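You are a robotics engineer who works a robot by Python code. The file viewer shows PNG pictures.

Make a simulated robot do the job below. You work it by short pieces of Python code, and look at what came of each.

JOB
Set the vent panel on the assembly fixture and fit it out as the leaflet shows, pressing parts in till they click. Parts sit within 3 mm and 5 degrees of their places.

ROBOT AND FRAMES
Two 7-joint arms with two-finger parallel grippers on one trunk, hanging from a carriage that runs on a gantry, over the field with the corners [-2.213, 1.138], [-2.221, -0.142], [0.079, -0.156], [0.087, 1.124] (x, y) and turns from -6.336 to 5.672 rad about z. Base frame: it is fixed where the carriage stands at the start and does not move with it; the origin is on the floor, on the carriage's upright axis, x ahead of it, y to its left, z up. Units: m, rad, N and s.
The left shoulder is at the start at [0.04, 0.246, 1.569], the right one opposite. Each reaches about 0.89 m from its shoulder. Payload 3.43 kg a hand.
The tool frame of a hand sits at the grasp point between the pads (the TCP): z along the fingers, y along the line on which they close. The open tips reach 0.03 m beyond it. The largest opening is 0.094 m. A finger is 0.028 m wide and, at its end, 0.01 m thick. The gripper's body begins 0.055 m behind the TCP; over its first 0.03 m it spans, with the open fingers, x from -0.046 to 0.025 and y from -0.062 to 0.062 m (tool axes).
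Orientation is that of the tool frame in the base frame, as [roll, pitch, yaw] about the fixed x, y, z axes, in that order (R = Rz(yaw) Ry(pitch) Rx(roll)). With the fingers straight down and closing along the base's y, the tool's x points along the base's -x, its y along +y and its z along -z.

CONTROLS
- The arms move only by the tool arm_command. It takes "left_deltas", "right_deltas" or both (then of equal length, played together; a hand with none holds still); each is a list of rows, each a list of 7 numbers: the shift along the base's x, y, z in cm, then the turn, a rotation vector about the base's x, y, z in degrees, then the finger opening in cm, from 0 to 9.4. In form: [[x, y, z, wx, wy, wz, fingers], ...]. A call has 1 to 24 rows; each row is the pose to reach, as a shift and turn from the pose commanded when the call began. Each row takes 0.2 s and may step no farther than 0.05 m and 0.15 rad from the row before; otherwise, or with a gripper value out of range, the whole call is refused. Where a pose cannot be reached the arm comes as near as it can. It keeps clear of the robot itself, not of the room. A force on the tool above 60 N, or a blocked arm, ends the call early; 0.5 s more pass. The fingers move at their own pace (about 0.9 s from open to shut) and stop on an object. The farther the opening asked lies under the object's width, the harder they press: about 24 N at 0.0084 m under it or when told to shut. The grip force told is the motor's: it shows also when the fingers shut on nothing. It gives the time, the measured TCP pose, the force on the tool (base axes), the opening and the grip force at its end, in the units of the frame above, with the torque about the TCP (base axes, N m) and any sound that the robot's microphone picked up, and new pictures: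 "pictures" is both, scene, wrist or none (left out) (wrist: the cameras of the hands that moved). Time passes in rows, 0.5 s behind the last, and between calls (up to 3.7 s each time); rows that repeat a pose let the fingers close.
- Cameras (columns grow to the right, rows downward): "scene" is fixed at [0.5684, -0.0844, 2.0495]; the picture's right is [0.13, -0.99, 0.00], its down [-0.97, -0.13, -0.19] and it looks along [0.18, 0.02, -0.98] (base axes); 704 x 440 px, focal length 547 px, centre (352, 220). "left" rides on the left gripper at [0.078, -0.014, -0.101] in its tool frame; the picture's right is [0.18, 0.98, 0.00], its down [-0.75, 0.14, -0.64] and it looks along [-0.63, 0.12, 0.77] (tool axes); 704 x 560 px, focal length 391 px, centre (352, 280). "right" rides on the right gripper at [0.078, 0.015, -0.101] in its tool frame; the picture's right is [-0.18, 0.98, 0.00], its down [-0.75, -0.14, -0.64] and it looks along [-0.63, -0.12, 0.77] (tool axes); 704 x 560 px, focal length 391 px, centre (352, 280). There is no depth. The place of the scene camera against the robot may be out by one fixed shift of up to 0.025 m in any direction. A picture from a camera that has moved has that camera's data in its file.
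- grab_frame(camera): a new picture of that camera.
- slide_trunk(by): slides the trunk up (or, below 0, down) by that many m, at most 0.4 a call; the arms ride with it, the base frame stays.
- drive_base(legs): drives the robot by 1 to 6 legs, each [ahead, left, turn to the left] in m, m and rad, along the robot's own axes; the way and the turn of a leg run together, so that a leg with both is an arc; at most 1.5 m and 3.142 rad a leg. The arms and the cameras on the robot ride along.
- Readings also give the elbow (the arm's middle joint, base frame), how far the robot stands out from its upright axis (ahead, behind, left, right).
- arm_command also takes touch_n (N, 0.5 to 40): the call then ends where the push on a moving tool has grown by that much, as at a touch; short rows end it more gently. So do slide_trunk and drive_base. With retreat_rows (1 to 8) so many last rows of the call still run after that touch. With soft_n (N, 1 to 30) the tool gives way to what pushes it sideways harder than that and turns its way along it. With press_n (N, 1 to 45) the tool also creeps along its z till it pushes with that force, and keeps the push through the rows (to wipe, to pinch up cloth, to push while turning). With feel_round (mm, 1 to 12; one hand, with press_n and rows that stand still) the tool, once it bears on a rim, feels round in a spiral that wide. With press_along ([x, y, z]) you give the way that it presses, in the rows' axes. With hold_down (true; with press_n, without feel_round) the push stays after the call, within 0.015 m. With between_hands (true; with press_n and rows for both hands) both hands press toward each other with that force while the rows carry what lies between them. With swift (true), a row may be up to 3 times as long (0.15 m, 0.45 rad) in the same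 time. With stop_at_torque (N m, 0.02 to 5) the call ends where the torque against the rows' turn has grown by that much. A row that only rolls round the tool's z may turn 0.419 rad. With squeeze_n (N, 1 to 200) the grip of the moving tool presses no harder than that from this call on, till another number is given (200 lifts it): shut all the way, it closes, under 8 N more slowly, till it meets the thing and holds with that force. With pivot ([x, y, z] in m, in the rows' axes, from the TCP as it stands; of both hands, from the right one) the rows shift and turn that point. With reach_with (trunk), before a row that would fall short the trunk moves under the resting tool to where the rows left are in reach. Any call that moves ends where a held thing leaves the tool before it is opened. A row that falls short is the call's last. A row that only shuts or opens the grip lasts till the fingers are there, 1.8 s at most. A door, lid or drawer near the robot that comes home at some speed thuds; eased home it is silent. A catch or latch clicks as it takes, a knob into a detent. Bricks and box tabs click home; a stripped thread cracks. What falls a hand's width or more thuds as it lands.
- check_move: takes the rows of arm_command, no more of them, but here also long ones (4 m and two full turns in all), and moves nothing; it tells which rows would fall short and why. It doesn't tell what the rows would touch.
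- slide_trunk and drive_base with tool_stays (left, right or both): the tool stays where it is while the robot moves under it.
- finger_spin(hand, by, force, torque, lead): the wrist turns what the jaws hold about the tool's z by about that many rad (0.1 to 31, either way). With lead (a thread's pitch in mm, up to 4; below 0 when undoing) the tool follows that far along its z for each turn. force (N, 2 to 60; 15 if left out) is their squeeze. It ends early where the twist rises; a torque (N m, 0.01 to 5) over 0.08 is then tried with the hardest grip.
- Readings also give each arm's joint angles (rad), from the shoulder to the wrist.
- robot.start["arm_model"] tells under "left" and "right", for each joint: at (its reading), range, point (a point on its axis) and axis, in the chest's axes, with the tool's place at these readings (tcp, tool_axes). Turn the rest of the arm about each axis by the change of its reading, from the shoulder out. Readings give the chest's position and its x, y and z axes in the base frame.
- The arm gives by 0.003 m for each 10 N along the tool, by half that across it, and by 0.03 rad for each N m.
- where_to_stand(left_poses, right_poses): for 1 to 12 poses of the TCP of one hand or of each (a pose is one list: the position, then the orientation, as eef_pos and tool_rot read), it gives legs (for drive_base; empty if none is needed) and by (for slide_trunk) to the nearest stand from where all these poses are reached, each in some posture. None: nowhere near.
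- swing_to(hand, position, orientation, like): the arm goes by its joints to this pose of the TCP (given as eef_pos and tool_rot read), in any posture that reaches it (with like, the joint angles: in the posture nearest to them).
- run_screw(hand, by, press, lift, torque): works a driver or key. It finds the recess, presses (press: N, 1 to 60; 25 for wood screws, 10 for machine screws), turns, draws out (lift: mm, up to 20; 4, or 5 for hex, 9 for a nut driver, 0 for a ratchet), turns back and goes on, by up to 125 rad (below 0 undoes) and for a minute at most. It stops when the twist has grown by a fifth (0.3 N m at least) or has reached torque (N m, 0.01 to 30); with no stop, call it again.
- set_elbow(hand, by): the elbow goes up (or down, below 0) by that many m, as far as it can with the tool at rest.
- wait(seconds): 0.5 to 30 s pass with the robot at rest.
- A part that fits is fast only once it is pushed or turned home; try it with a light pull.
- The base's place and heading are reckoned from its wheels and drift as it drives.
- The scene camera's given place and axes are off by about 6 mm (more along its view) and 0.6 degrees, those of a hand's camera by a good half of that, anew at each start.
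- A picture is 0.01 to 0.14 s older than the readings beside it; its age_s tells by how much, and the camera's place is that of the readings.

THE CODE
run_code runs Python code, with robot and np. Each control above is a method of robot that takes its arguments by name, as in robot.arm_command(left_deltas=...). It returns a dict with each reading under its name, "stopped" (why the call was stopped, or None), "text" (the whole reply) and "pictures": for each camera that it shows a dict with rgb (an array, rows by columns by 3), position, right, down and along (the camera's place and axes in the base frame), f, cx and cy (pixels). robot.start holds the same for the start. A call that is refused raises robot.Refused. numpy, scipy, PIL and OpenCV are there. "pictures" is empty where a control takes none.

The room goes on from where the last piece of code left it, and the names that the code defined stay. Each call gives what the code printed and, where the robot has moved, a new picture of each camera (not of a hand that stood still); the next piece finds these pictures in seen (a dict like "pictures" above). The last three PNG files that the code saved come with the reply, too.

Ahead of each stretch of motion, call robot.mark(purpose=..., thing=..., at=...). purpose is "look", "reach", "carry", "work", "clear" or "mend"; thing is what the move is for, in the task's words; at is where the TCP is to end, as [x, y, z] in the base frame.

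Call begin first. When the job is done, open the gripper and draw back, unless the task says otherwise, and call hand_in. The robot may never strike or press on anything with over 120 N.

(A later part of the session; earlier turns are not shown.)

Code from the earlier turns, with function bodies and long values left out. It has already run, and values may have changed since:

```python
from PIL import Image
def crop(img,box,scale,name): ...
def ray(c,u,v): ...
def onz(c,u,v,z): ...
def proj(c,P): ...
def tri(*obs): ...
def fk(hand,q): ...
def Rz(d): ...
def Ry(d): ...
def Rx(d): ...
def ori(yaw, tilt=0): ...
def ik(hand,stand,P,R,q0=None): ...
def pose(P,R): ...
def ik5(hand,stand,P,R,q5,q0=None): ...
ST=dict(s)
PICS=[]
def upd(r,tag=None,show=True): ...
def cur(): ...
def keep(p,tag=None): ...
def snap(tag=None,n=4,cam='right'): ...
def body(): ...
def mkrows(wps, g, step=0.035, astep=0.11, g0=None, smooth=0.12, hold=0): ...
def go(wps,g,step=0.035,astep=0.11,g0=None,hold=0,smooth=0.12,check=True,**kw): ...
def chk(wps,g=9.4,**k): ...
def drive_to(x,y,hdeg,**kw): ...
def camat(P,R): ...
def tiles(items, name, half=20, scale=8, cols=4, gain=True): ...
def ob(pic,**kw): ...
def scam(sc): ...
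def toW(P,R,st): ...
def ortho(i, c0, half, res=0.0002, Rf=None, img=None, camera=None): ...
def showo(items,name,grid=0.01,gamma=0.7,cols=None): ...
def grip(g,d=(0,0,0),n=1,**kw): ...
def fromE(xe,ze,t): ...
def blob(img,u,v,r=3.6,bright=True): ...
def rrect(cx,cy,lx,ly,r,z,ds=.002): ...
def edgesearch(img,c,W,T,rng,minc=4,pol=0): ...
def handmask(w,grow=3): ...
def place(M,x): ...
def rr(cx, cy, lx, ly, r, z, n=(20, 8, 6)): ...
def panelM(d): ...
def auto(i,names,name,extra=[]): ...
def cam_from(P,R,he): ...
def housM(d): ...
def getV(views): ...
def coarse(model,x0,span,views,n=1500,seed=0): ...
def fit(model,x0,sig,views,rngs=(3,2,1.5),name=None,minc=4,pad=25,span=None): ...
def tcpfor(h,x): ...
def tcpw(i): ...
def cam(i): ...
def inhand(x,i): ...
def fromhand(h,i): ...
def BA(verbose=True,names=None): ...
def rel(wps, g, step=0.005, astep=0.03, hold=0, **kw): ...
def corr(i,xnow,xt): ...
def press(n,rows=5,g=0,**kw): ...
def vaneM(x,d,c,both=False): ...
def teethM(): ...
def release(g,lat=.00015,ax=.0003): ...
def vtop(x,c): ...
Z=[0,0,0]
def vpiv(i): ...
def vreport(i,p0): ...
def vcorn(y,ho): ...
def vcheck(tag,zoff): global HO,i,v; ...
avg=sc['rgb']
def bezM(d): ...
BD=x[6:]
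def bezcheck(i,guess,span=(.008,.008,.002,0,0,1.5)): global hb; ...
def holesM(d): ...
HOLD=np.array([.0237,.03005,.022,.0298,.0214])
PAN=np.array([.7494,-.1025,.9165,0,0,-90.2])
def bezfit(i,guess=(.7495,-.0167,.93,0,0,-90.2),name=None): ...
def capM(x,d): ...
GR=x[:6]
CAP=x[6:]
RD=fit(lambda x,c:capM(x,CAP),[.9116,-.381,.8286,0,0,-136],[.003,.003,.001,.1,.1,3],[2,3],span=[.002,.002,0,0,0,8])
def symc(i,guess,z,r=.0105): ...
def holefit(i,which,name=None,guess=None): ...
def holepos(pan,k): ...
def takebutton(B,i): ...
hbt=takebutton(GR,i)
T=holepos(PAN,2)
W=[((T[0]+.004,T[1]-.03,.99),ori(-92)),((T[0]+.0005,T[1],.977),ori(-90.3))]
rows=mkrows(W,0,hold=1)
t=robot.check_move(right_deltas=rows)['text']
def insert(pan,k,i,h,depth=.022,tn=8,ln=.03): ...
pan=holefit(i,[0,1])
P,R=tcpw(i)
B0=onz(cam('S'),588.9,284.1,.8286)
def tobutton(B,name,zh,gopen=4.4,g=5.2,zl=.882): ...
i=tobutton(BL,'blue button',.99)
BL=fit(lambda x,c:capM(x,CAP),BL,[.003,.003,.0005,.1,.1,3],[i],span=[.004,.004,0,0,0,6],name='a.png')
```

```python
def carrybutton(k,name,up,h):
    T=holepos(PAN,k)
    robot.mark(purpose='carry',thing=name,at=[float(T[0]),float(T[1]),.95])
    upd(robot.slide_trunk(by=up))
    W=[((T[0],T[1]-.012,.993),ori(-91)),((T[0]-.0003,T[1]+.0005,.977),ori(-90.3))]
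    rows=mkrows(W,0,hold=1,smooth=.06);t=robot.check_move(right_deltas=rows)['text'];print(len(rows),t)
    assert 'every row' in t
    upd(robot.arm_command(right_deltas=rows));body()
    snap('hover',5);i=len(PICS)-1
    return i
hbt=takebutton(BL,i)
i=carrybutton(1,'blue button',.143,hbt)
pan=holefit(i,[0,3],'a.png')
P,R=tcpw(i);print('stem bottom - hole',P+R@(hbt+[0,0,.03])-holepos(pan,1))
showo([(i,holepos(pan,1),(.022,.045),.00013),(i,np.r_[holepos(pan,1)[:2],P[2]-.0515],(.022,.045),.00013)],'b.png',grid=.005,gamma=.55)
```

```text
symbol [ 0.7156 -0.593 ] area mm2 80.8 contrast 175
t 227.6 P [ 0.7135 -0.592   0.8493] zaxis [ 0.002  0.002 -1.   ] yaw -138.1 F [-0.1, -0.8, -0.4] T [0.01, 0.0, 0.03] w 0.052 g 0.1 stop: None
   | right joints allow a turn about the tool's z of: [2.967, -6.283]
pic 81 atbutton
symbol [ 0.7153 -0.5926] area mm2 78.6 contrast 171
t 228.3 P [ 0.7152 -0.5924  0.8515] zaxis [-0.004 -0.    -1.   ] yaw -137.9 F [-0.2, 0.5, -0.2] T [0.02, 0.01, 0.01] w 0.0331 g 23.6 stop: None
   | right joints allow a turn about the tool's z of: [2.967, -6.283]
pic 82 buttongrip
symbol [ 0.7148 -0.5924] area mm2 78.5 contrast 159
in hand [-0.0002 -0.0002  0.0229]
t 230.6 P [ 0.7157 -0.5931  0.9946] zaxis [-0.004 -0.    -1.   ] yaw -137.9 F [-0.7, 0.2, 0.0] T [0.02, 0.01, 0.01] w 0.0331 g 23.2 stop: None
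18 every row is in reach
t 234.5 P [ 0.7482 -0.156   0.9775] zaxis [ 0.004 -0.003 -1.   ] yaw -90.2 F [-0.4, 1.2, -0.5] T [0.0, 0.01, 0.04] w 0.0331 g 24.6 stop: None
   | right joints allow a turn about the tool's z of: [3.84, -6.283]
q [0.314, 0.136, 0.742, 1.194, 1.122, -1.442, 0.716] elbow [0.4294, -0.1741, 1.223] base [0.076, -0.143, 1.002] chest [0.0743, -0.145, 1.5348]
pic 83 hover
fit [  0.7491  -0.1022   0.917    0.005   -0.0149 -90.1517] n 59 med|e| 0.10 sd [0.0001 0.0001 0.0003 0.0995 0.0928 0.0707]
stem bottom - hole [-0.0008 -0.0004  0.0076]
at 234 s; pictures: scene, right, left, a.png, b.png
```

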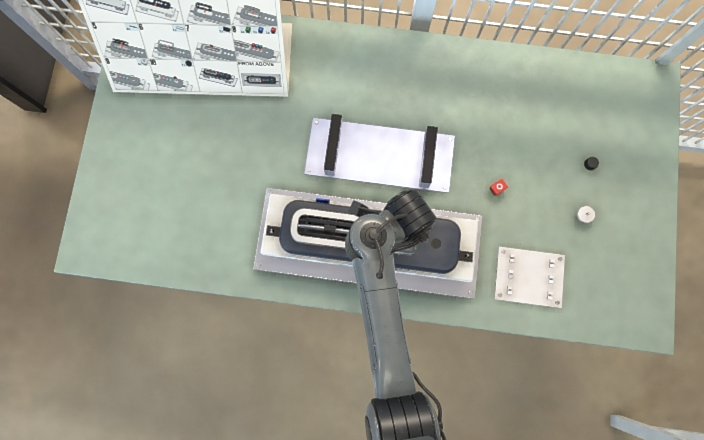

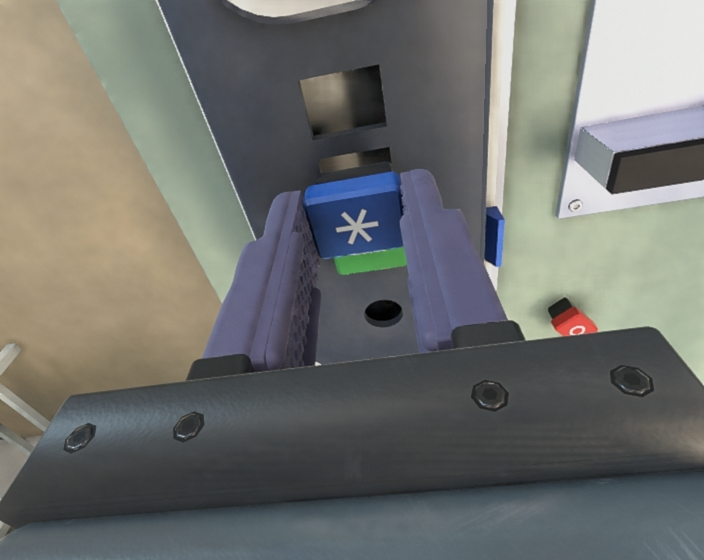

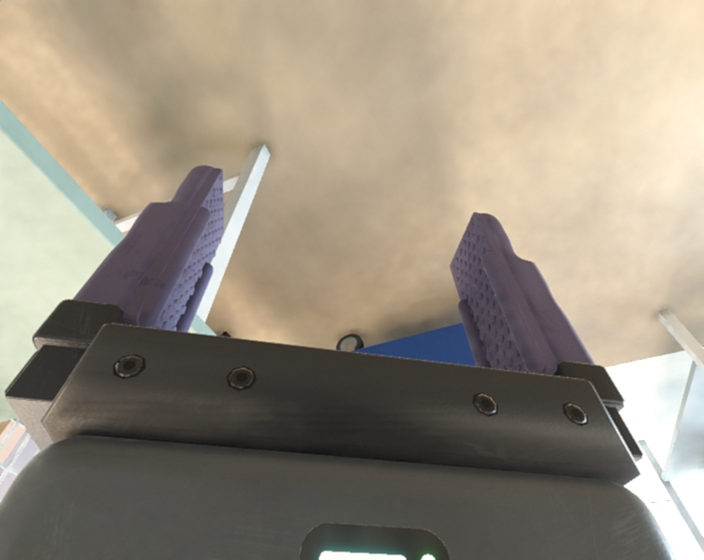

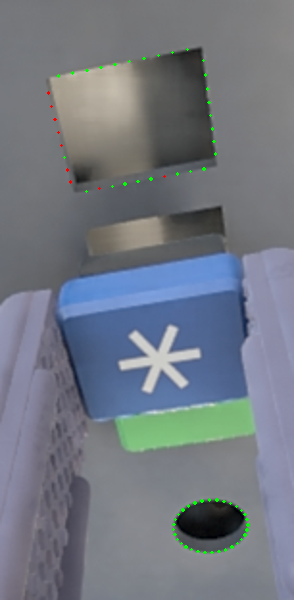

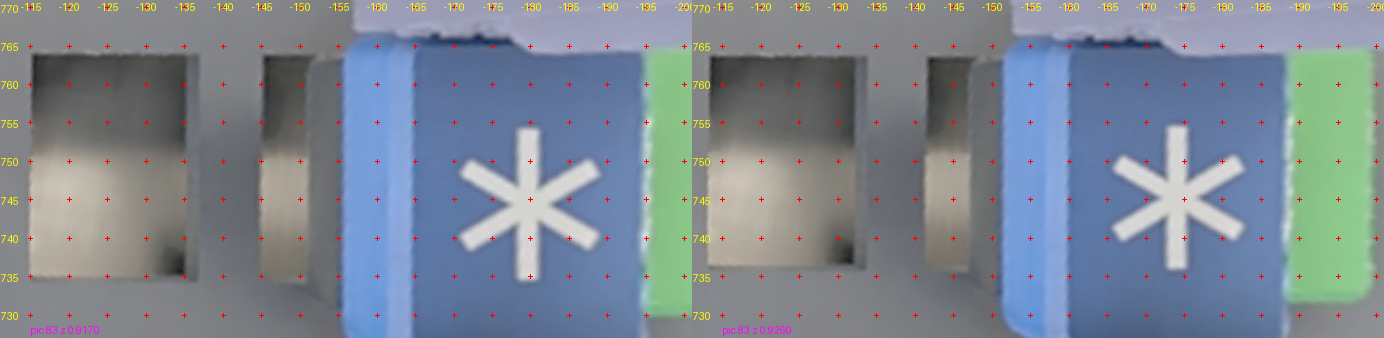

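```python
r=insert(pan,1,i,hbt)
p=snap('bluein',5);i=len(PICS)-1
pan=holefit(i,[0]);P,R=tcpw(i);print('stem bottom - hole',P+R@(hbt+[0,0,.03])-holepos(pan,1))
```

```text
err [-0.0008 -0.0004  0.0076] [0, 0, np.float64(0.0063062627585736665)]
t 237.1 P [ 0.7488 -0.1552  0.9518] zaxis [-0.006  0.001 -1.   ] yaw -90.3 F [0.4, -0.5, 1.2] T [0.07, 0.21, -0.01] w 0.0331 g 24.0 stop: stopped in row 11 (right hand): the force on the tool changed by as much as was asked; the commanded pose now lies on the row's line, as far along as the tool got
   | right joints allow a turn about the tool's z of: [3.665, -6.283]
   | heard: snap
   | stopped in row 11 (right hand): the force on the tool changed by as much as was asked; the commanded pose now lies on the row's line, as far along as the tool got
pic 84 bluein
fit [  0.7488  -0.1019   0.9168   0.0027  -0.0106 -90.3487] n 25 med|e| 0.09 sd [0.0001 0.0002 0.0005 0.0998 0.0996 0.2404]
stem bottom - hole [-0.0001  0.0003 -0.0179]
at 237 s; pictures: scene, right
```

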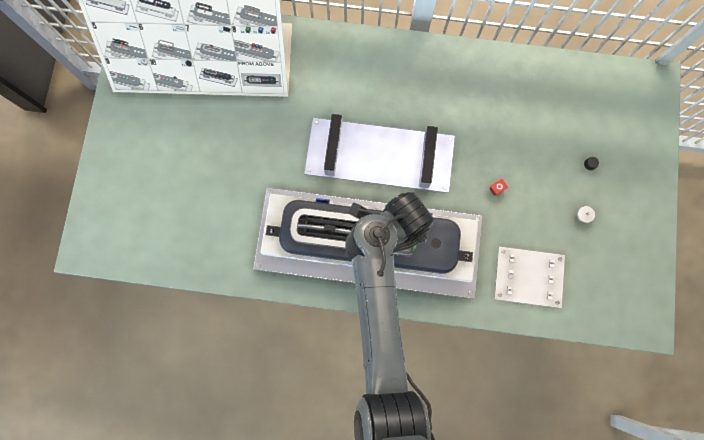

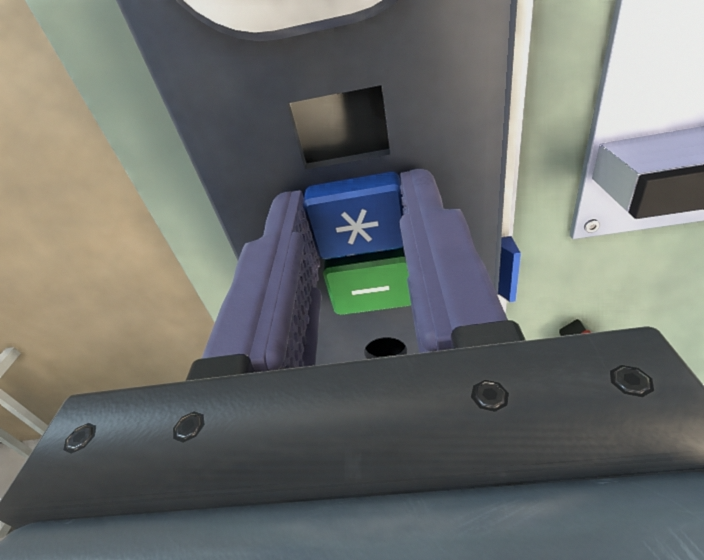

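```python
robot.mark(purpose='clear',thing='blue button',at=[.749,-.157,.98])
grip(4.4,d=(0,0,.001))
i=tobutton(RD,'red button',1.10)
RD=fit(lambda x,c:capM(x,CAP),RD,[.003,.003,.0005,.1,.1,3],[i],span=[.004,.004,0,0,0,6],name='a.png')
```

```text
t 237.9 P [ 0.7487 -0.1545  0.9522] zaxis [ 0.004 -0.    -1.   ] yaw -90.3 F [0.7, 0.4, 0.3] T [0.01, -0.03, 0.01] w 0.044 g 0.0 stop: None
   | right joints allow a turn about the tool's z of: [3.665, -6.283]
13 every row is in reach
t 241.0 P [ 0.9122 -0.3806  1.0999] zaxis [-0.004  0.007 -1.   ] yaw -138.5 F [0.6, 0.5, 0.1] T [0.0, 0.0, -0.01] w 0.0522 g 0.0 stop: None
   | right joints allow a turn about the tool's z of: [1.745, -6.109]
pic 85 high
t 244.1 P [ 0.9143 -0.3806  0.884 ] zaxis [-0.001  0.005 -1.   ] yaw -138.3 F [0.5, 0.7, 0.0] T [0.05, 0.01, 0.03] w 0.0522 g 0.2 stop: None
q [0.639, 0.845, 1.002, 0.429, 0.901, -1.347, 1.333] elbow [0.6048, -0.2712, 1.1611] base [0.076, -0.143, 1.002] chest [0.0747, -0.1445, 1.3159]
pic 86 red button
fit [   0.9122   -0.3812    0.827     0.0241    0.0377 -139.3341] n 38 med|e| 0.26 sd [0.0002 0.0002 0.0004 0.0999 0.0991 0.4387]
at 244 s; pictures: scene, right, left, a.png
```

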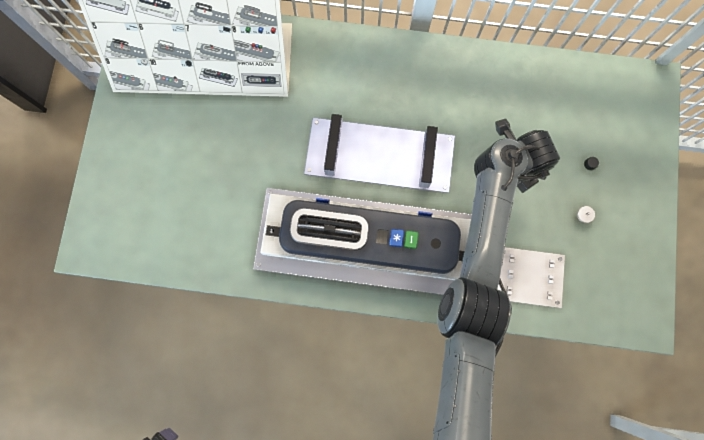

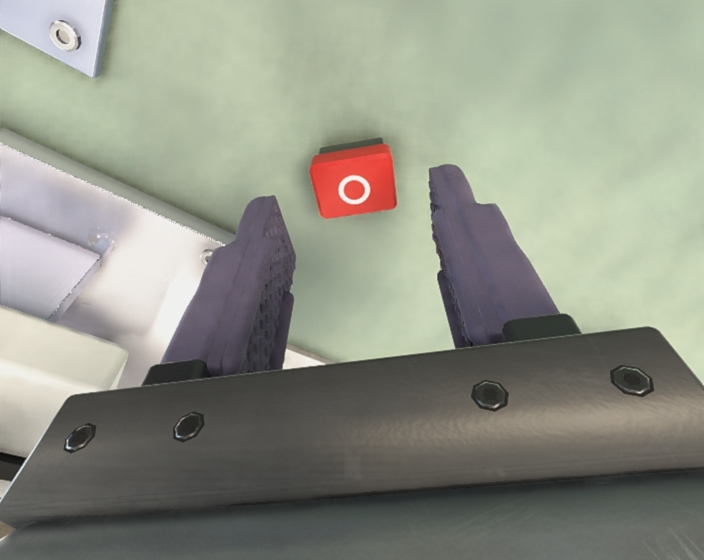

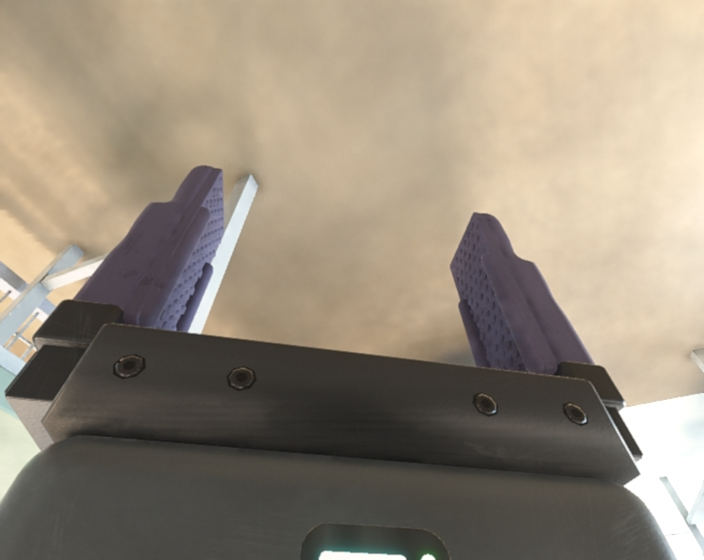

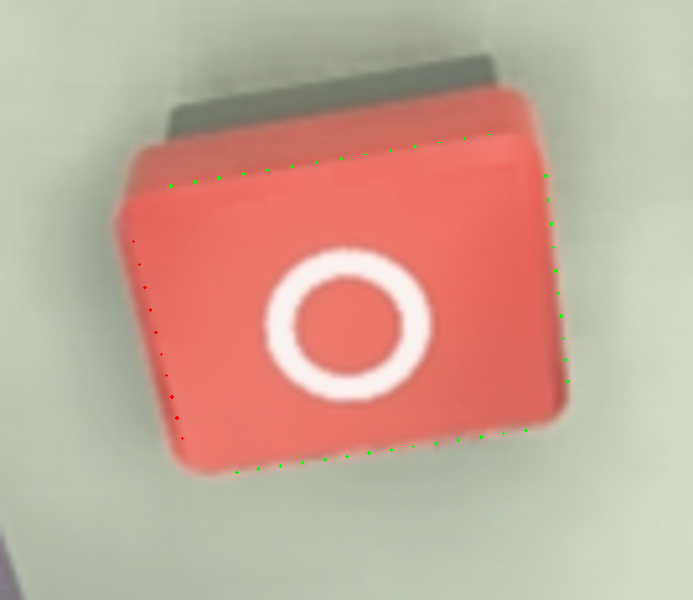

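```python
hbt=takebutton(RD,i)
i=carrybutton(0,'red button',.145,hbt)
def panfit_red(i):
    M=np.r_[bezM(BD)[bezM(BD)[:,0]>.03]+[-.0855,0,.014,0,0,0],[[HOLD[0]-HOLD[2]/2,v,0,0,1,0] for v in np.linspace(-.012,.012,30)]]
    return fit(lambda x,c:place(M,x),PAN,[.003,.003,.001]+[.1,.1,.2],[i],span=[.003,.003,.001,0,0,.2],name='a.png')
pan=panfit_red(i)
P,R=tcpw(i);print('stem bottom - hole',P+R@(hbt+[0,0,.03])-holepos(pan,0),holepos(pan,0))
showo([(i,holepos(pan,0),(.022,.045),.00013)],'b.png',grid=.005,gamma=.55)
```

```text
symbol [ 0.9115 -0.3808] area mm2 74.4 contrast 168
t 245.8 P [ 0.9091 -0.3807  0.8508] zaxis [-0.003 -0.003 -1.   ] yaw -139.7 F [0.2, 1.0, -0.3] T [-0.02, 0.03, 0.02] w 0.0522 g 0.1 stop: None
   | right joints allow a turn about the tool's z of: [1.571, -5.934]
pic 87 atbutton
symbol [ 0.9098 -0.3811] area mm2 71.8 contrast 181
t 247.2 P [ 0.9106 -0.3806  0.8504] zaxis [-0.004  0.    -1.   ] yaw -139.7 F [-0.4, 0.2, 1.6] T [0.04, 0.06, 0.0] w 0.0329 g 23.9 stop: None
   | right joints allow a turn about the tool's z of: [1.571, -5.934]
pic 88 buttongrip
symbol [ 0.9106 -0.3801] area mm2 67.7 contrast 174
in hand [ 0.0004 -0.0004  0.0218]
t 249.5 P [ 0.9101 -0.3814  0.9937] zaxis [-0.002 -0.005 -1.   ] yaw -139.7 F [-0.9, -0.1, -0.2] T [0.0, 0.0, 0.02] w 0.0329 g 23.8 stop: None
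14 every row is in reach
t 252.5 P [ 0.7474 -0.1259  0.9759] zaxis [ 0.001  0.001 -1.   ] yaw -90.0 F [0.0, -0.1, 0.0] T [-0.02, -0.02, 0.01] w 0.0329 g 24.1 stop: None
   | right joints allow a turn about the tool's z of: [2.094, -5.76]
q [0.168, 0.307, 0.387, 1.393, 1.152, -1.808, 0.99] elbow [0.4434, -0.2342, 1.1495] base [0.076, -0.1431, 1.002] chest [0.0742, -0.1453, 1.4601]
pic 89 hover
fit [  0.748   -0.101    0.9155   0.003   -0.0089 -90.2642] n 62 med|e| 0.10 sd [0.0001 0.0001 0.0003 0.0992 0.099  0.1717]
stem bottom - hole [-0.0008 -0.0008  0.0086] [ 0.7479 -0.1247  0.9155]
at 252 s; pictures: scene, right, left, a.png, b.png
```

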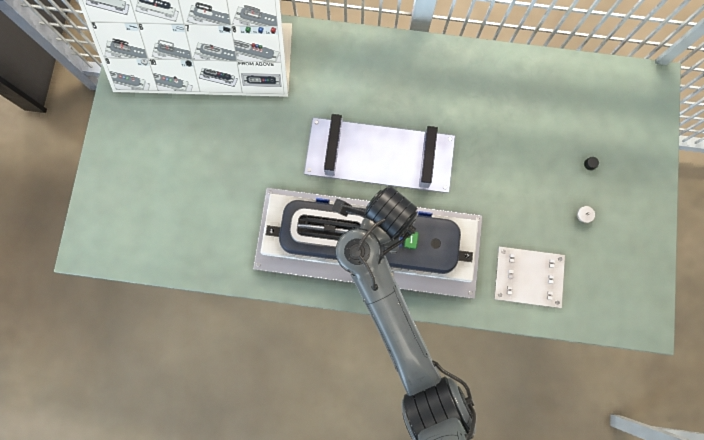

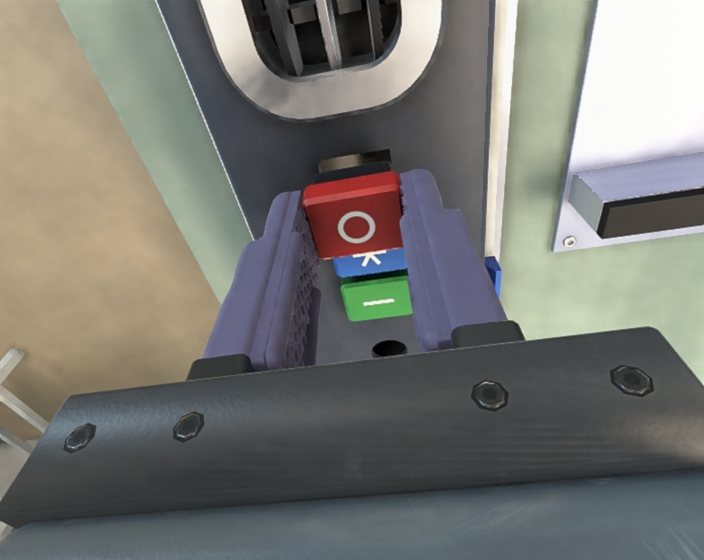

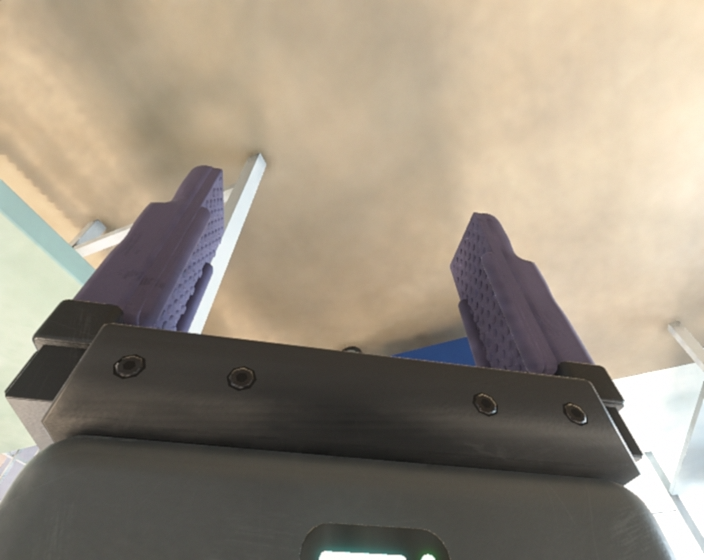

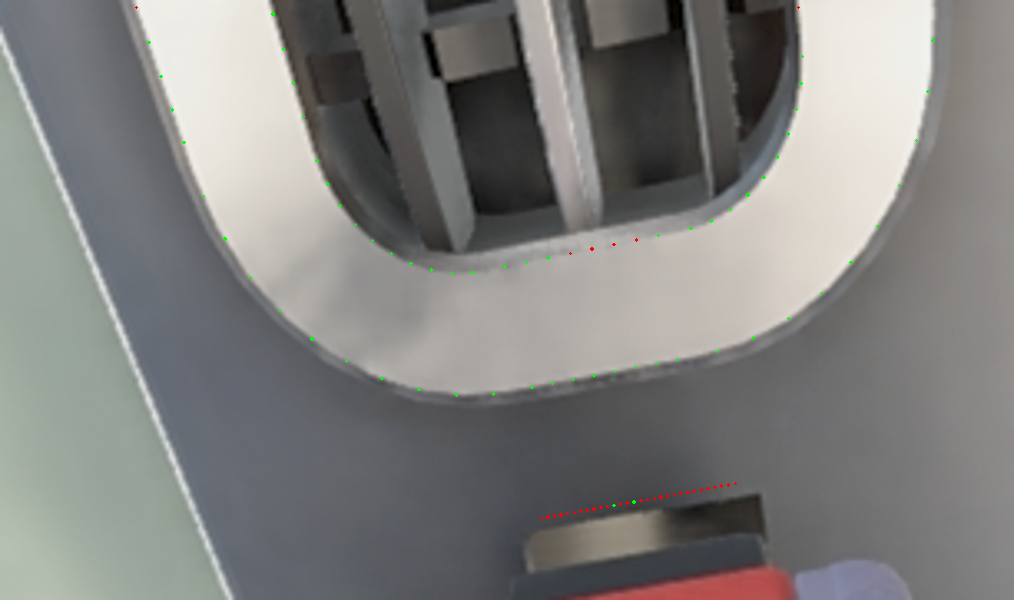

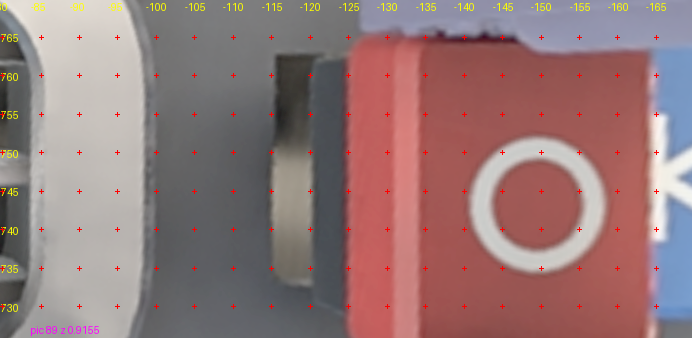

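```python
pan[1]-=.0014;hbt=np.array([-.0001,-.0004,.0227])
r=insert(pan,0,i,hbt,depth=.021)
p=snap('redin',5);i=len(PICS)-1
# measure the rotary switch from earlier pictures
D0=onz(cam('S'),586.8,214.2,.823);print(D0)
def discM(x,r): return place(rr(0,0,2*r,2*r,r,0,(0,0,12)),np.r_[x[:3],0,0,0])
vis=[]
for k in range(len(PICS)):
    u,v=proj(cam(k),D0)[0]
    if 15<u<690 and 15<v<400 and (D0-cam(k)['position'])@cam(k)['along']>0 and not handmask(PICS[k]['w'],6)[int(v),int(u)]: vis.append(k)
print(vis)
K0=onz(cam('S'),592.6,162.7,.82);print(K0);visk=[]
for k in range(len(PICS)):
    u,v=proj(cam(k),K0)[0]
    if 5<u<699 and 5<v<400 and (K0-cam(k)['position'])@cam(k)['along']>0 and not handmask(PICS[k]['w'],6)[int(v),int(u)]: visk.append(k)
print(visk)
tiles([(PICS[k]['rgb'],*proj(cam(k),D0)[0],str(k)) for k in vis][:5]+[(PICS[k]['rgb'],*proj(cam(k),K0)[0],str(k)) for k in visk][:3],'a.png',half=45,scale=4)
```

```text
err [-0.0008  0.0001  0.0077] [0, 0, np.float64(-0.22062920718309442)]
t 254.8 P [ 0.749  -0.1263  0.9497] zaxis [-0.002 -0.001 -1.   ] yaw -90.4 F [-1.3, -1.0, 3.3] T [-0.22, 0.14, -0.01] w 0.0329 g 24.4 stop: None
   | right joints allow a turn about the tool's z of: [2.269, -5.934]
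   | heard: snap
pic 90 redin
[ 0.8731 -0.5826  0.823 ]
[22, 39]
[ 0.9972 -0.5913  0.82  ]
[73, 85]
at 255 s; pictures: scene, right, a.png
```

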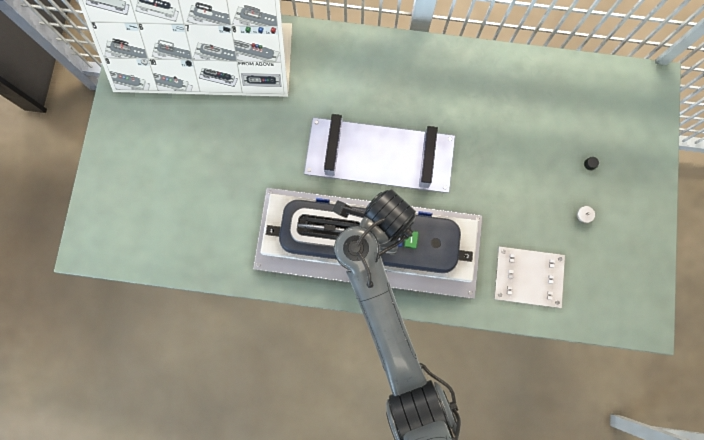

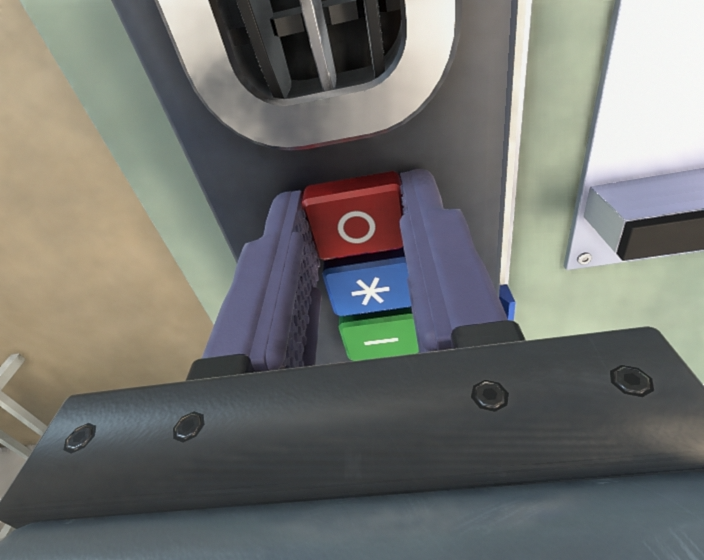

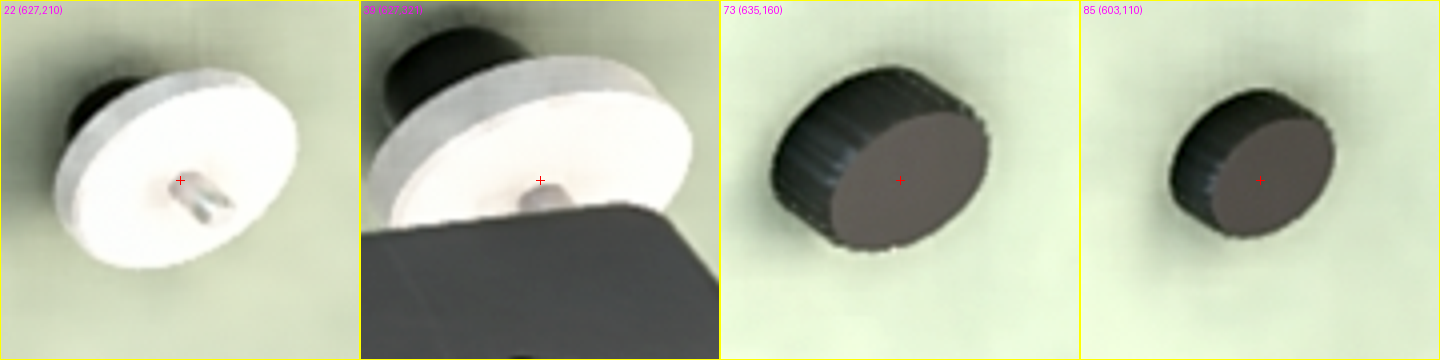

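```python
x=fit(lambda x,c:discM(x,x[3]),np.r_[D0,.019],[.003,.003,.003,.002],[22,(avg,cam('S'))],span=[.003,.003,.003,.002]);DI=x
robot.mark(purpose='clear',thing='red button',at=[.749,-.128,.98])
grip(4.4,d=(0,0,.002))
P,R=cur()
robot.mark(purpose='reach',thing='rotary switch',at=[float(DI[0]),float(DI[1]),.857])
W=[(P+[0,-.002,.03],R),((DI[0],DI[1],1.125),ori(-90))]
rows=mkrows(W,2.8,smooth=.07,g0=(4.4,4));t=robot.check_move(right_deltas=rows)['text'];print(len(rows),t)
assert 'every row' in t
upd(robot.arm_command(right_deltas=rows));snap('high',4)
upd(robot.slide_trunk(by=-.235));body()
p=snap('dial',6);i=len(PICS)-1
DI=fit(lambda x,c:discM(x,x[3]),DI,[.003,.003,.003,.002],[i-1,i],span=[.003,.003,.002,.001],name='a.png')
crop(p['rgb'],(290,110,420,230),8,'b.png')
```

```text
fit [ 0.8716 -0.5811  0.8261  0.019 ] n 95 med|e| 0.14 sd [0.0005 0.0005 0.0007 0.0001]
t 255.5 P [ 0.7491 -0.1266  0.9496] zaxis [-0.003  0.006 -1.   ] yaw -90.6 F [-0.6, -0.2, -0.5] T [0.0, 0.01, -0.01] w 0.0439 g 0.1 stop: None
   | right joints allow a turn about the tool's z of: [2.269, -5.934]
20 every row is in reach
t 260.0 P [ 0.873  -0.5791  1.1266] zaxis [-0.002 -0.002 -1.   ] yaw -90.0 F [-0.5, -0.3, 1.1] T [0.0, -0.01, -0.01] w 0.0279 g 0.0 stop: None
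   | right joints allow a turn about the tool's z of: [2.793, -4.887]
pic 91 high
t 263.3 P [ 0.8723 -0.5786  0.8929] zaxis [-0.002 -0.002 -1.   ] yaw -89.9 F [-0.2, 1.0, -0.2] T [-0.01, 0.01, 0.0] w 0.0279 g 0.0 stop: None
q [0.155, 1.056, 1.337, 0.576, 0.635, -1.653, 0.487] elbow [0.5791, -0.3878, 1.0905] base [0.076, -0.143, 1.002] chest [0.0751, -0.1439, 1.2264]
pic 92 dial
fit [ 0.8722 -0.5821  0.8233  0.0192] n 87 med|e| 0.40 sd [0.0001 0.0002 0.0006 0.0001]
at 263 s; pictures: scene, right, left, a.png, b.png
```

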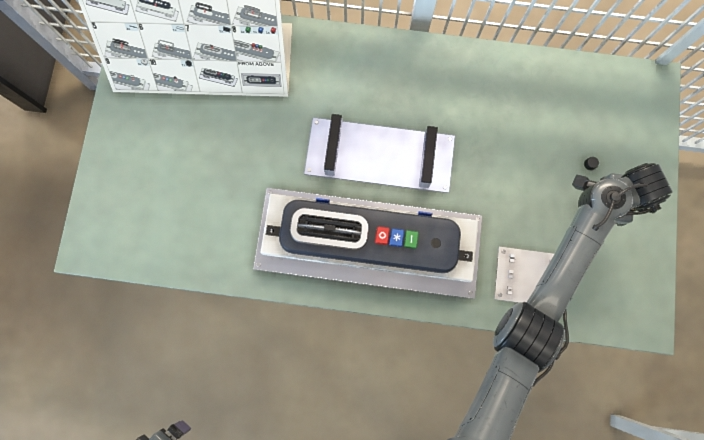

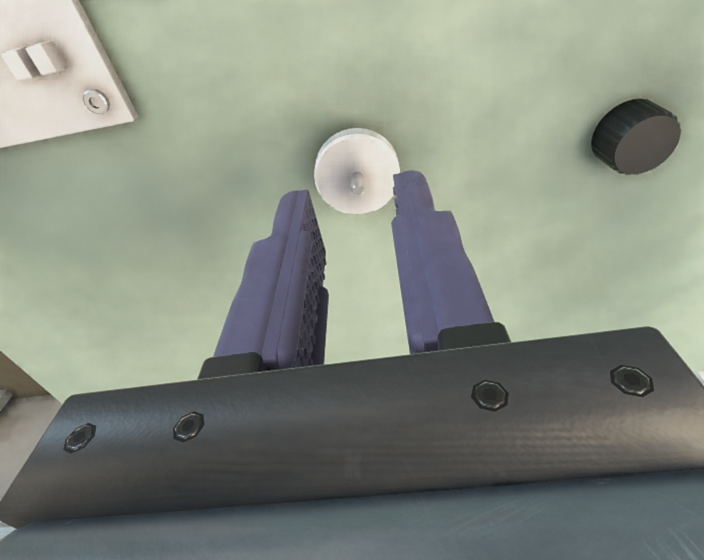

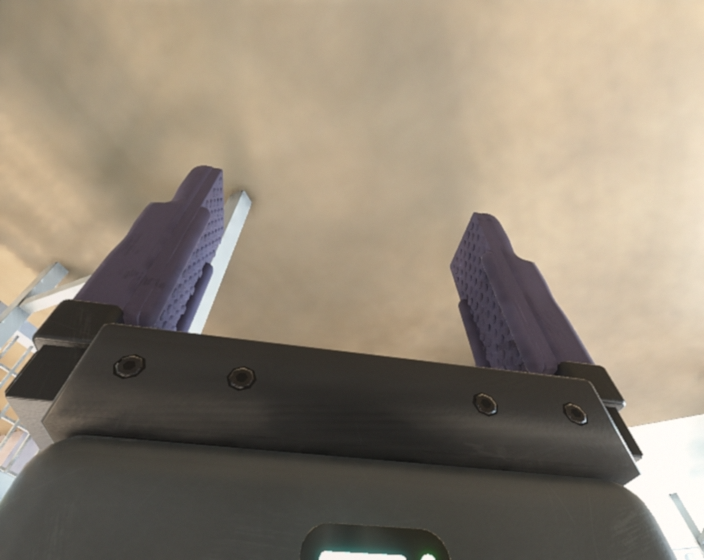

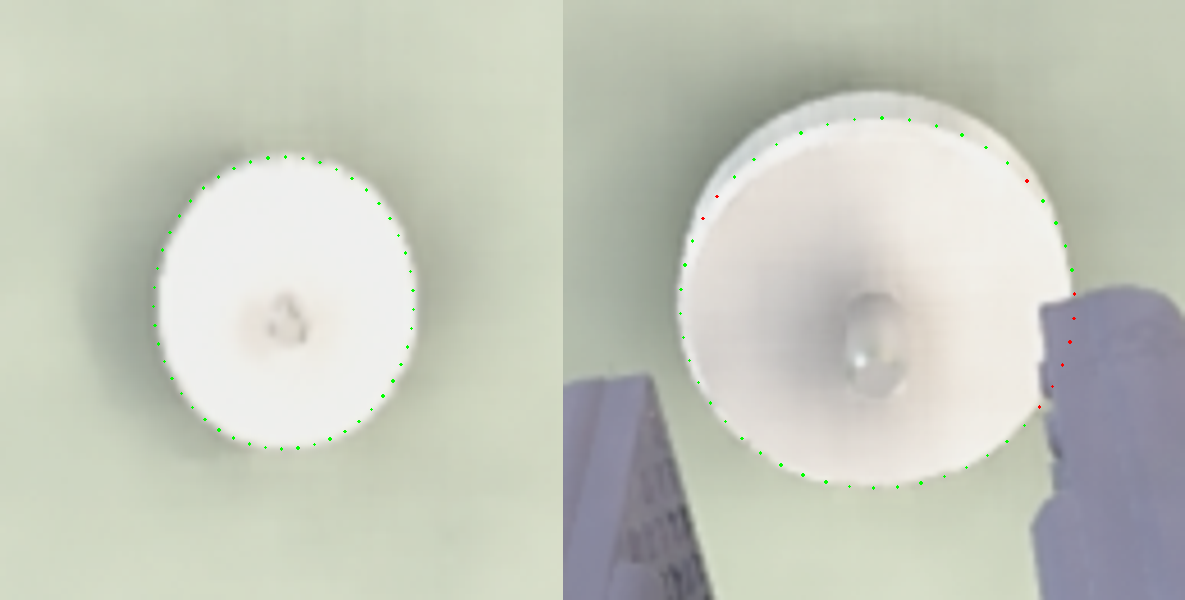

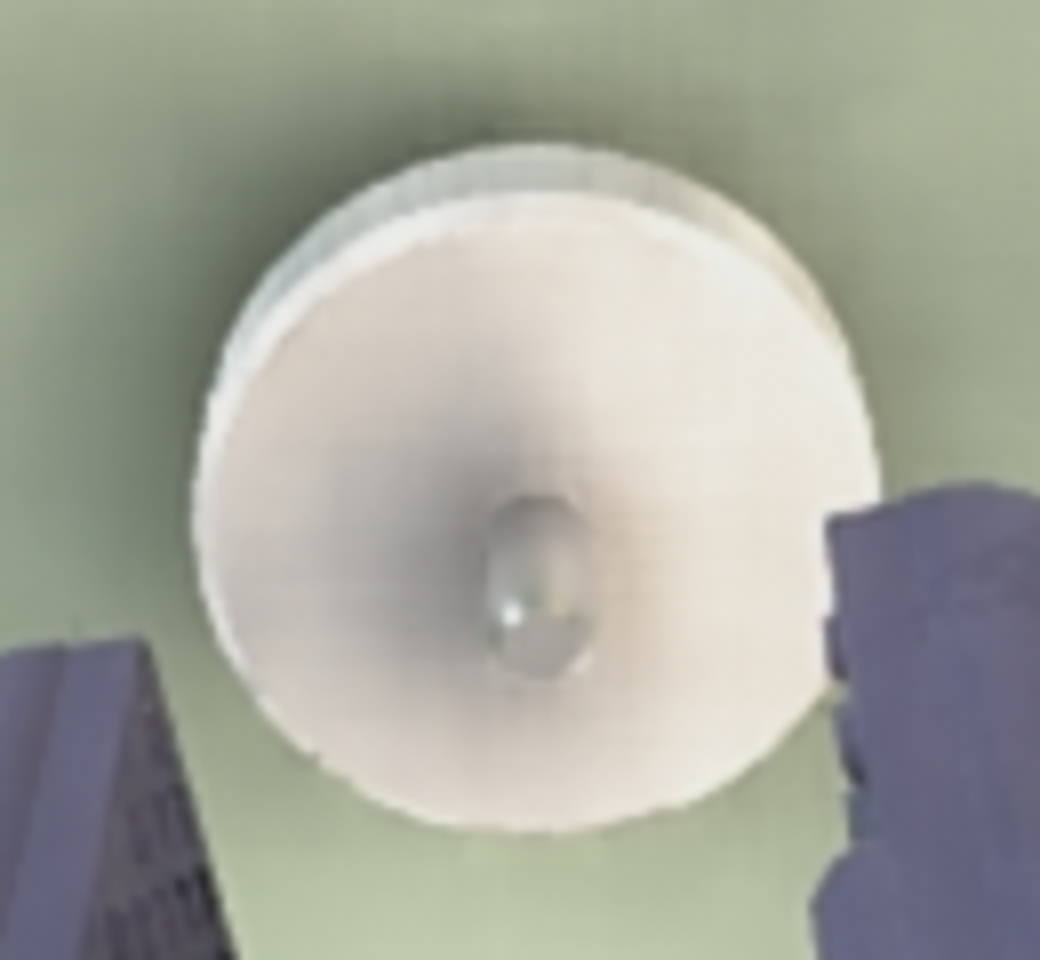

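```python
import inspect
print(DI,K0,cur(),len(PICS))
```

```text
[ 0.8722 -0.5821  0.8233  0.0192] [ 0.9972 -0.5913  0.82  ] (array([ 0.8723, -0.5786,  0.8929]), array([[-0.0012,  1.    , -0.0016],
       [ 1.    ,  0.0012, -0.002 ],
       [-0.002 , -0.0016, -1.    ]])) 93
at 263 s; pictures: none, as the robot has not moved
```

```python
p=snap('dial again');i=len(PICS)-1
Image.fromarray(PICS[i]['rgb']).resize((1408,1120),Image.BICUBIC).save('a.png')
showo([(i,[.8722,-.5815,.8255],.03,.0001),(i,[.8722,-.5815,.838],.03,.0001)],'b.png')
print(ST['right_joint_angles'] if 'right_joint_angles' in ST else [k for k in ST])
```

```text
pic 93 dial again
['stopped', 'text', 'time_s', 'left_eef_pos', 'left_tool_rot', 'left_force', 'left_wrist_torque', 'left_grip_width', 'left_gripper_force', 'left_joint angles', 'left_elbow', 'right_eef_pos', 'right_tool_rot', 'right_force', 'right_wrist_torque', 'right_grip_width', 'right_gripper_force', 'right_joint angles', 'right_elbow', 'trunk travel left (down, up)', 'robot x, y, heading', 'stands out', 'chest position', 'chest axes', 'pictures', 'arm_model', "right joints allow a turn about the tool's z of", 'left_mean force', 'right_mean force', 'stopped in row 15 (right hand)', 'stopped in row 7 (right hand)', 'heard', 'stopped in row 16 (right hand)', 'stopped in row 11 (right hand)', 'stopped in row 9 (right hand)', 'stopped in row 10 (right hand)', 'stopped in row 6 (right hand)']
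at 263 s; pictures: a.png, b.png
```

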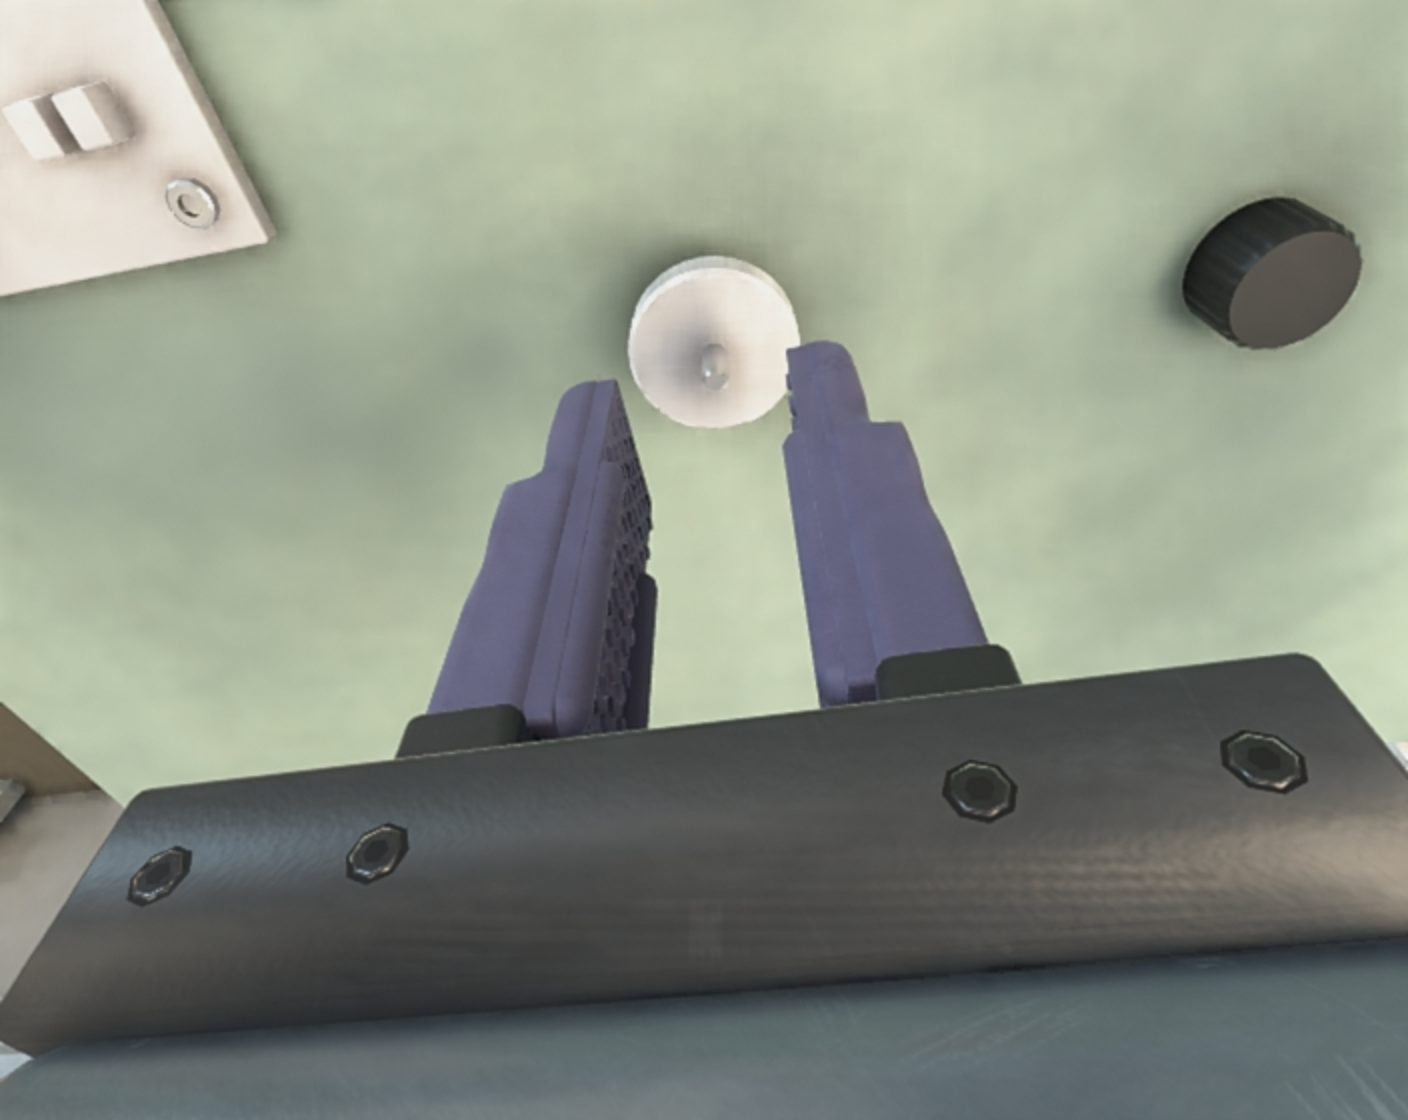

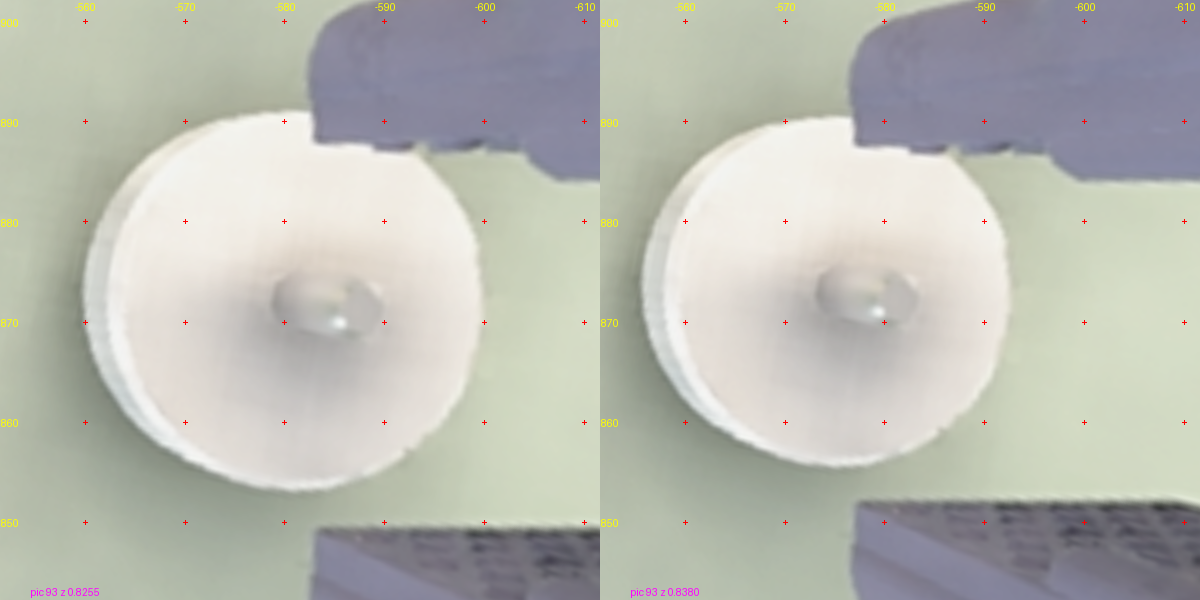

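```python
Pw,Rw=tcpw(i);print(Pw,cur()[0])
tg=np.array([.8722,-.5815,.8585]);d=tg-Pw;print(d)
robot.mark(purpose='reach',thing='rotary switch',at=[float(v) for v in cur()[0]+d])
rel([([d[0],d[1],-.012],Z),(d,Z)],2.2,step=.008,touch_n=3)
p=snap('dial at');i=len(PICS)-1
Image.fromarray(PICS[i]['rgb']).crop((220,80,500,330)).resize((1120,1000),Image.BICUBIC).save('a.png')
```

```text
[ 0.8723 -0.5786  0.8929] [ 0.8723 -0.5786  0.8929]
[-0.0001 -0.0029 -0.0344]
t 265.3 P [ 0.8723 -0.5816  0.859 ] zaxis [-0.001 -0.003 -1.   ] yaw -89.5 F [0.4, 0.1, 0.4] T [-0.05, -0.01, 0.02] w 0.0222 g 0.0 stop: None
   | right joints allow a turn about the tool's z of: [2.618, -4.712]
pic 94 dial at
at 265 s; pictures: scene, right, a.png
```

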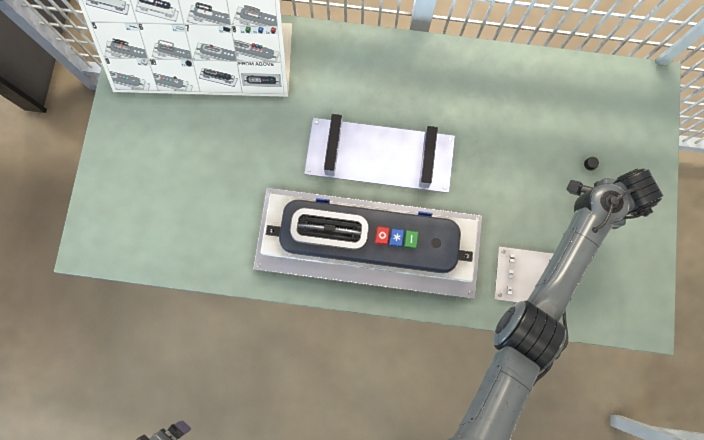

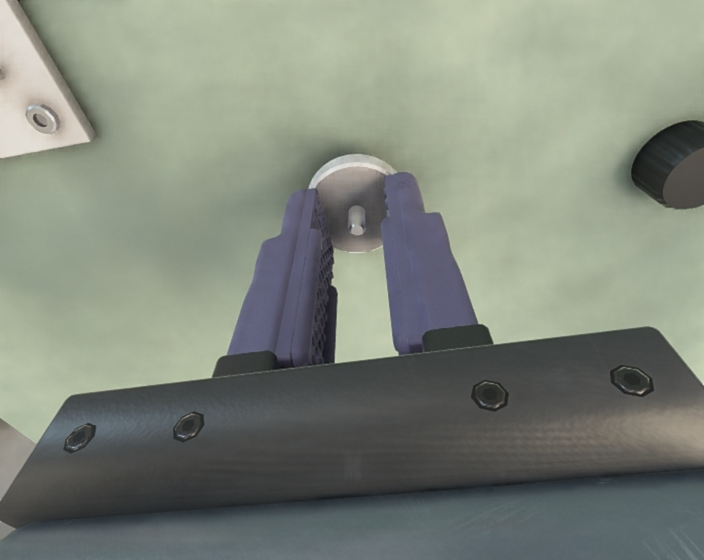

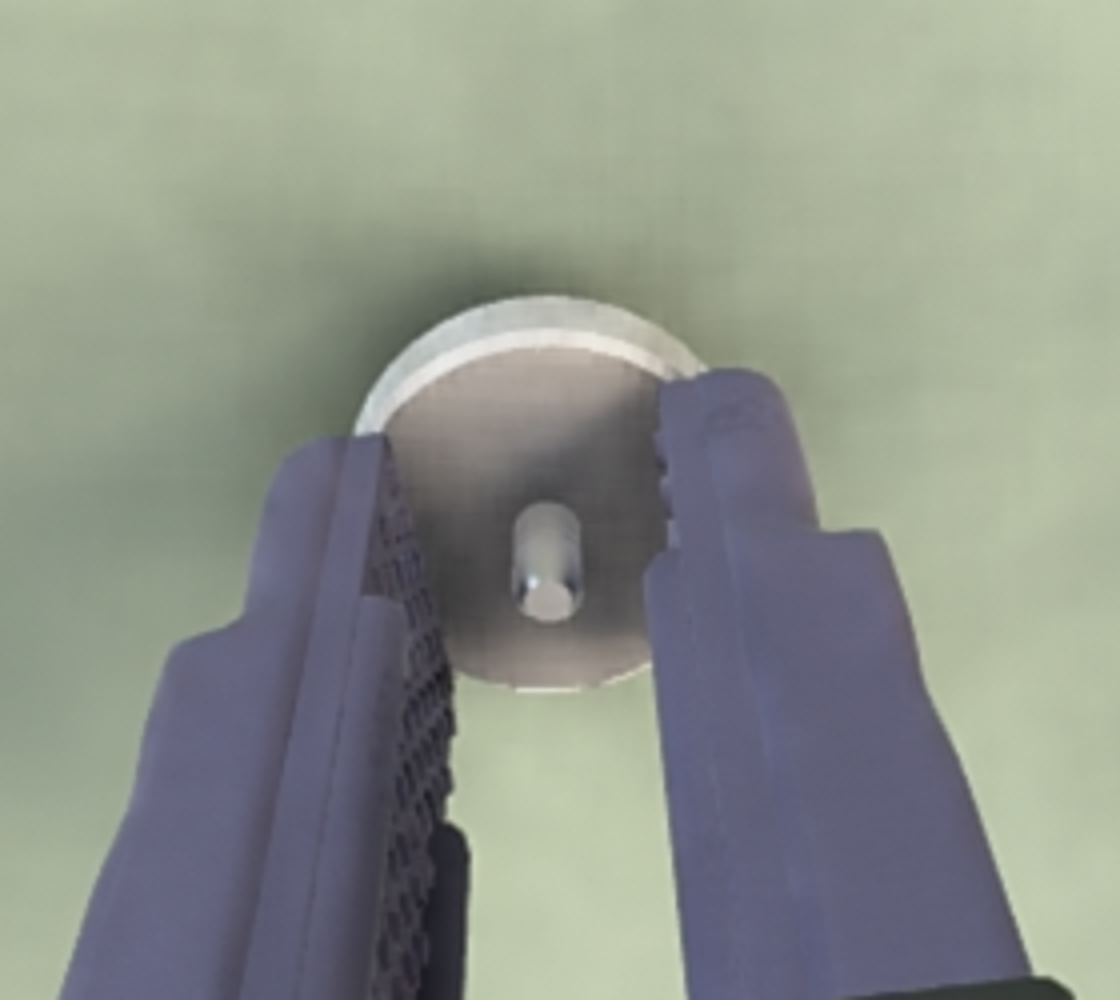

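```python
showo([(i,[.8722,-.5815,.8245],.03,.0001),(i,[.8722,-.5815,.8365],.03,.0001),(93,[.8722,-.5815,.8245],.03,.0001),(93,[.8722,-.5815,.8365],.03,.0001)],'b.png',cols=2)
Pw,Rw=tcpw(i)
for s in (-1,1):
    for x in (.014,0): print(s,x,(proj(cam(i),(Pw+Rw@[x,s*.0111,.0305])[None])-[220,80])*4)
```

```text
-1 0.014 [[393.7672 422.2184]]
-1 0 [[429.9641 560.3851]]
1 0.014 [[648.8266 377.735 ]]
1 0 [[669.7983 521.2295]]
at 265 s; pictures: b.png
```

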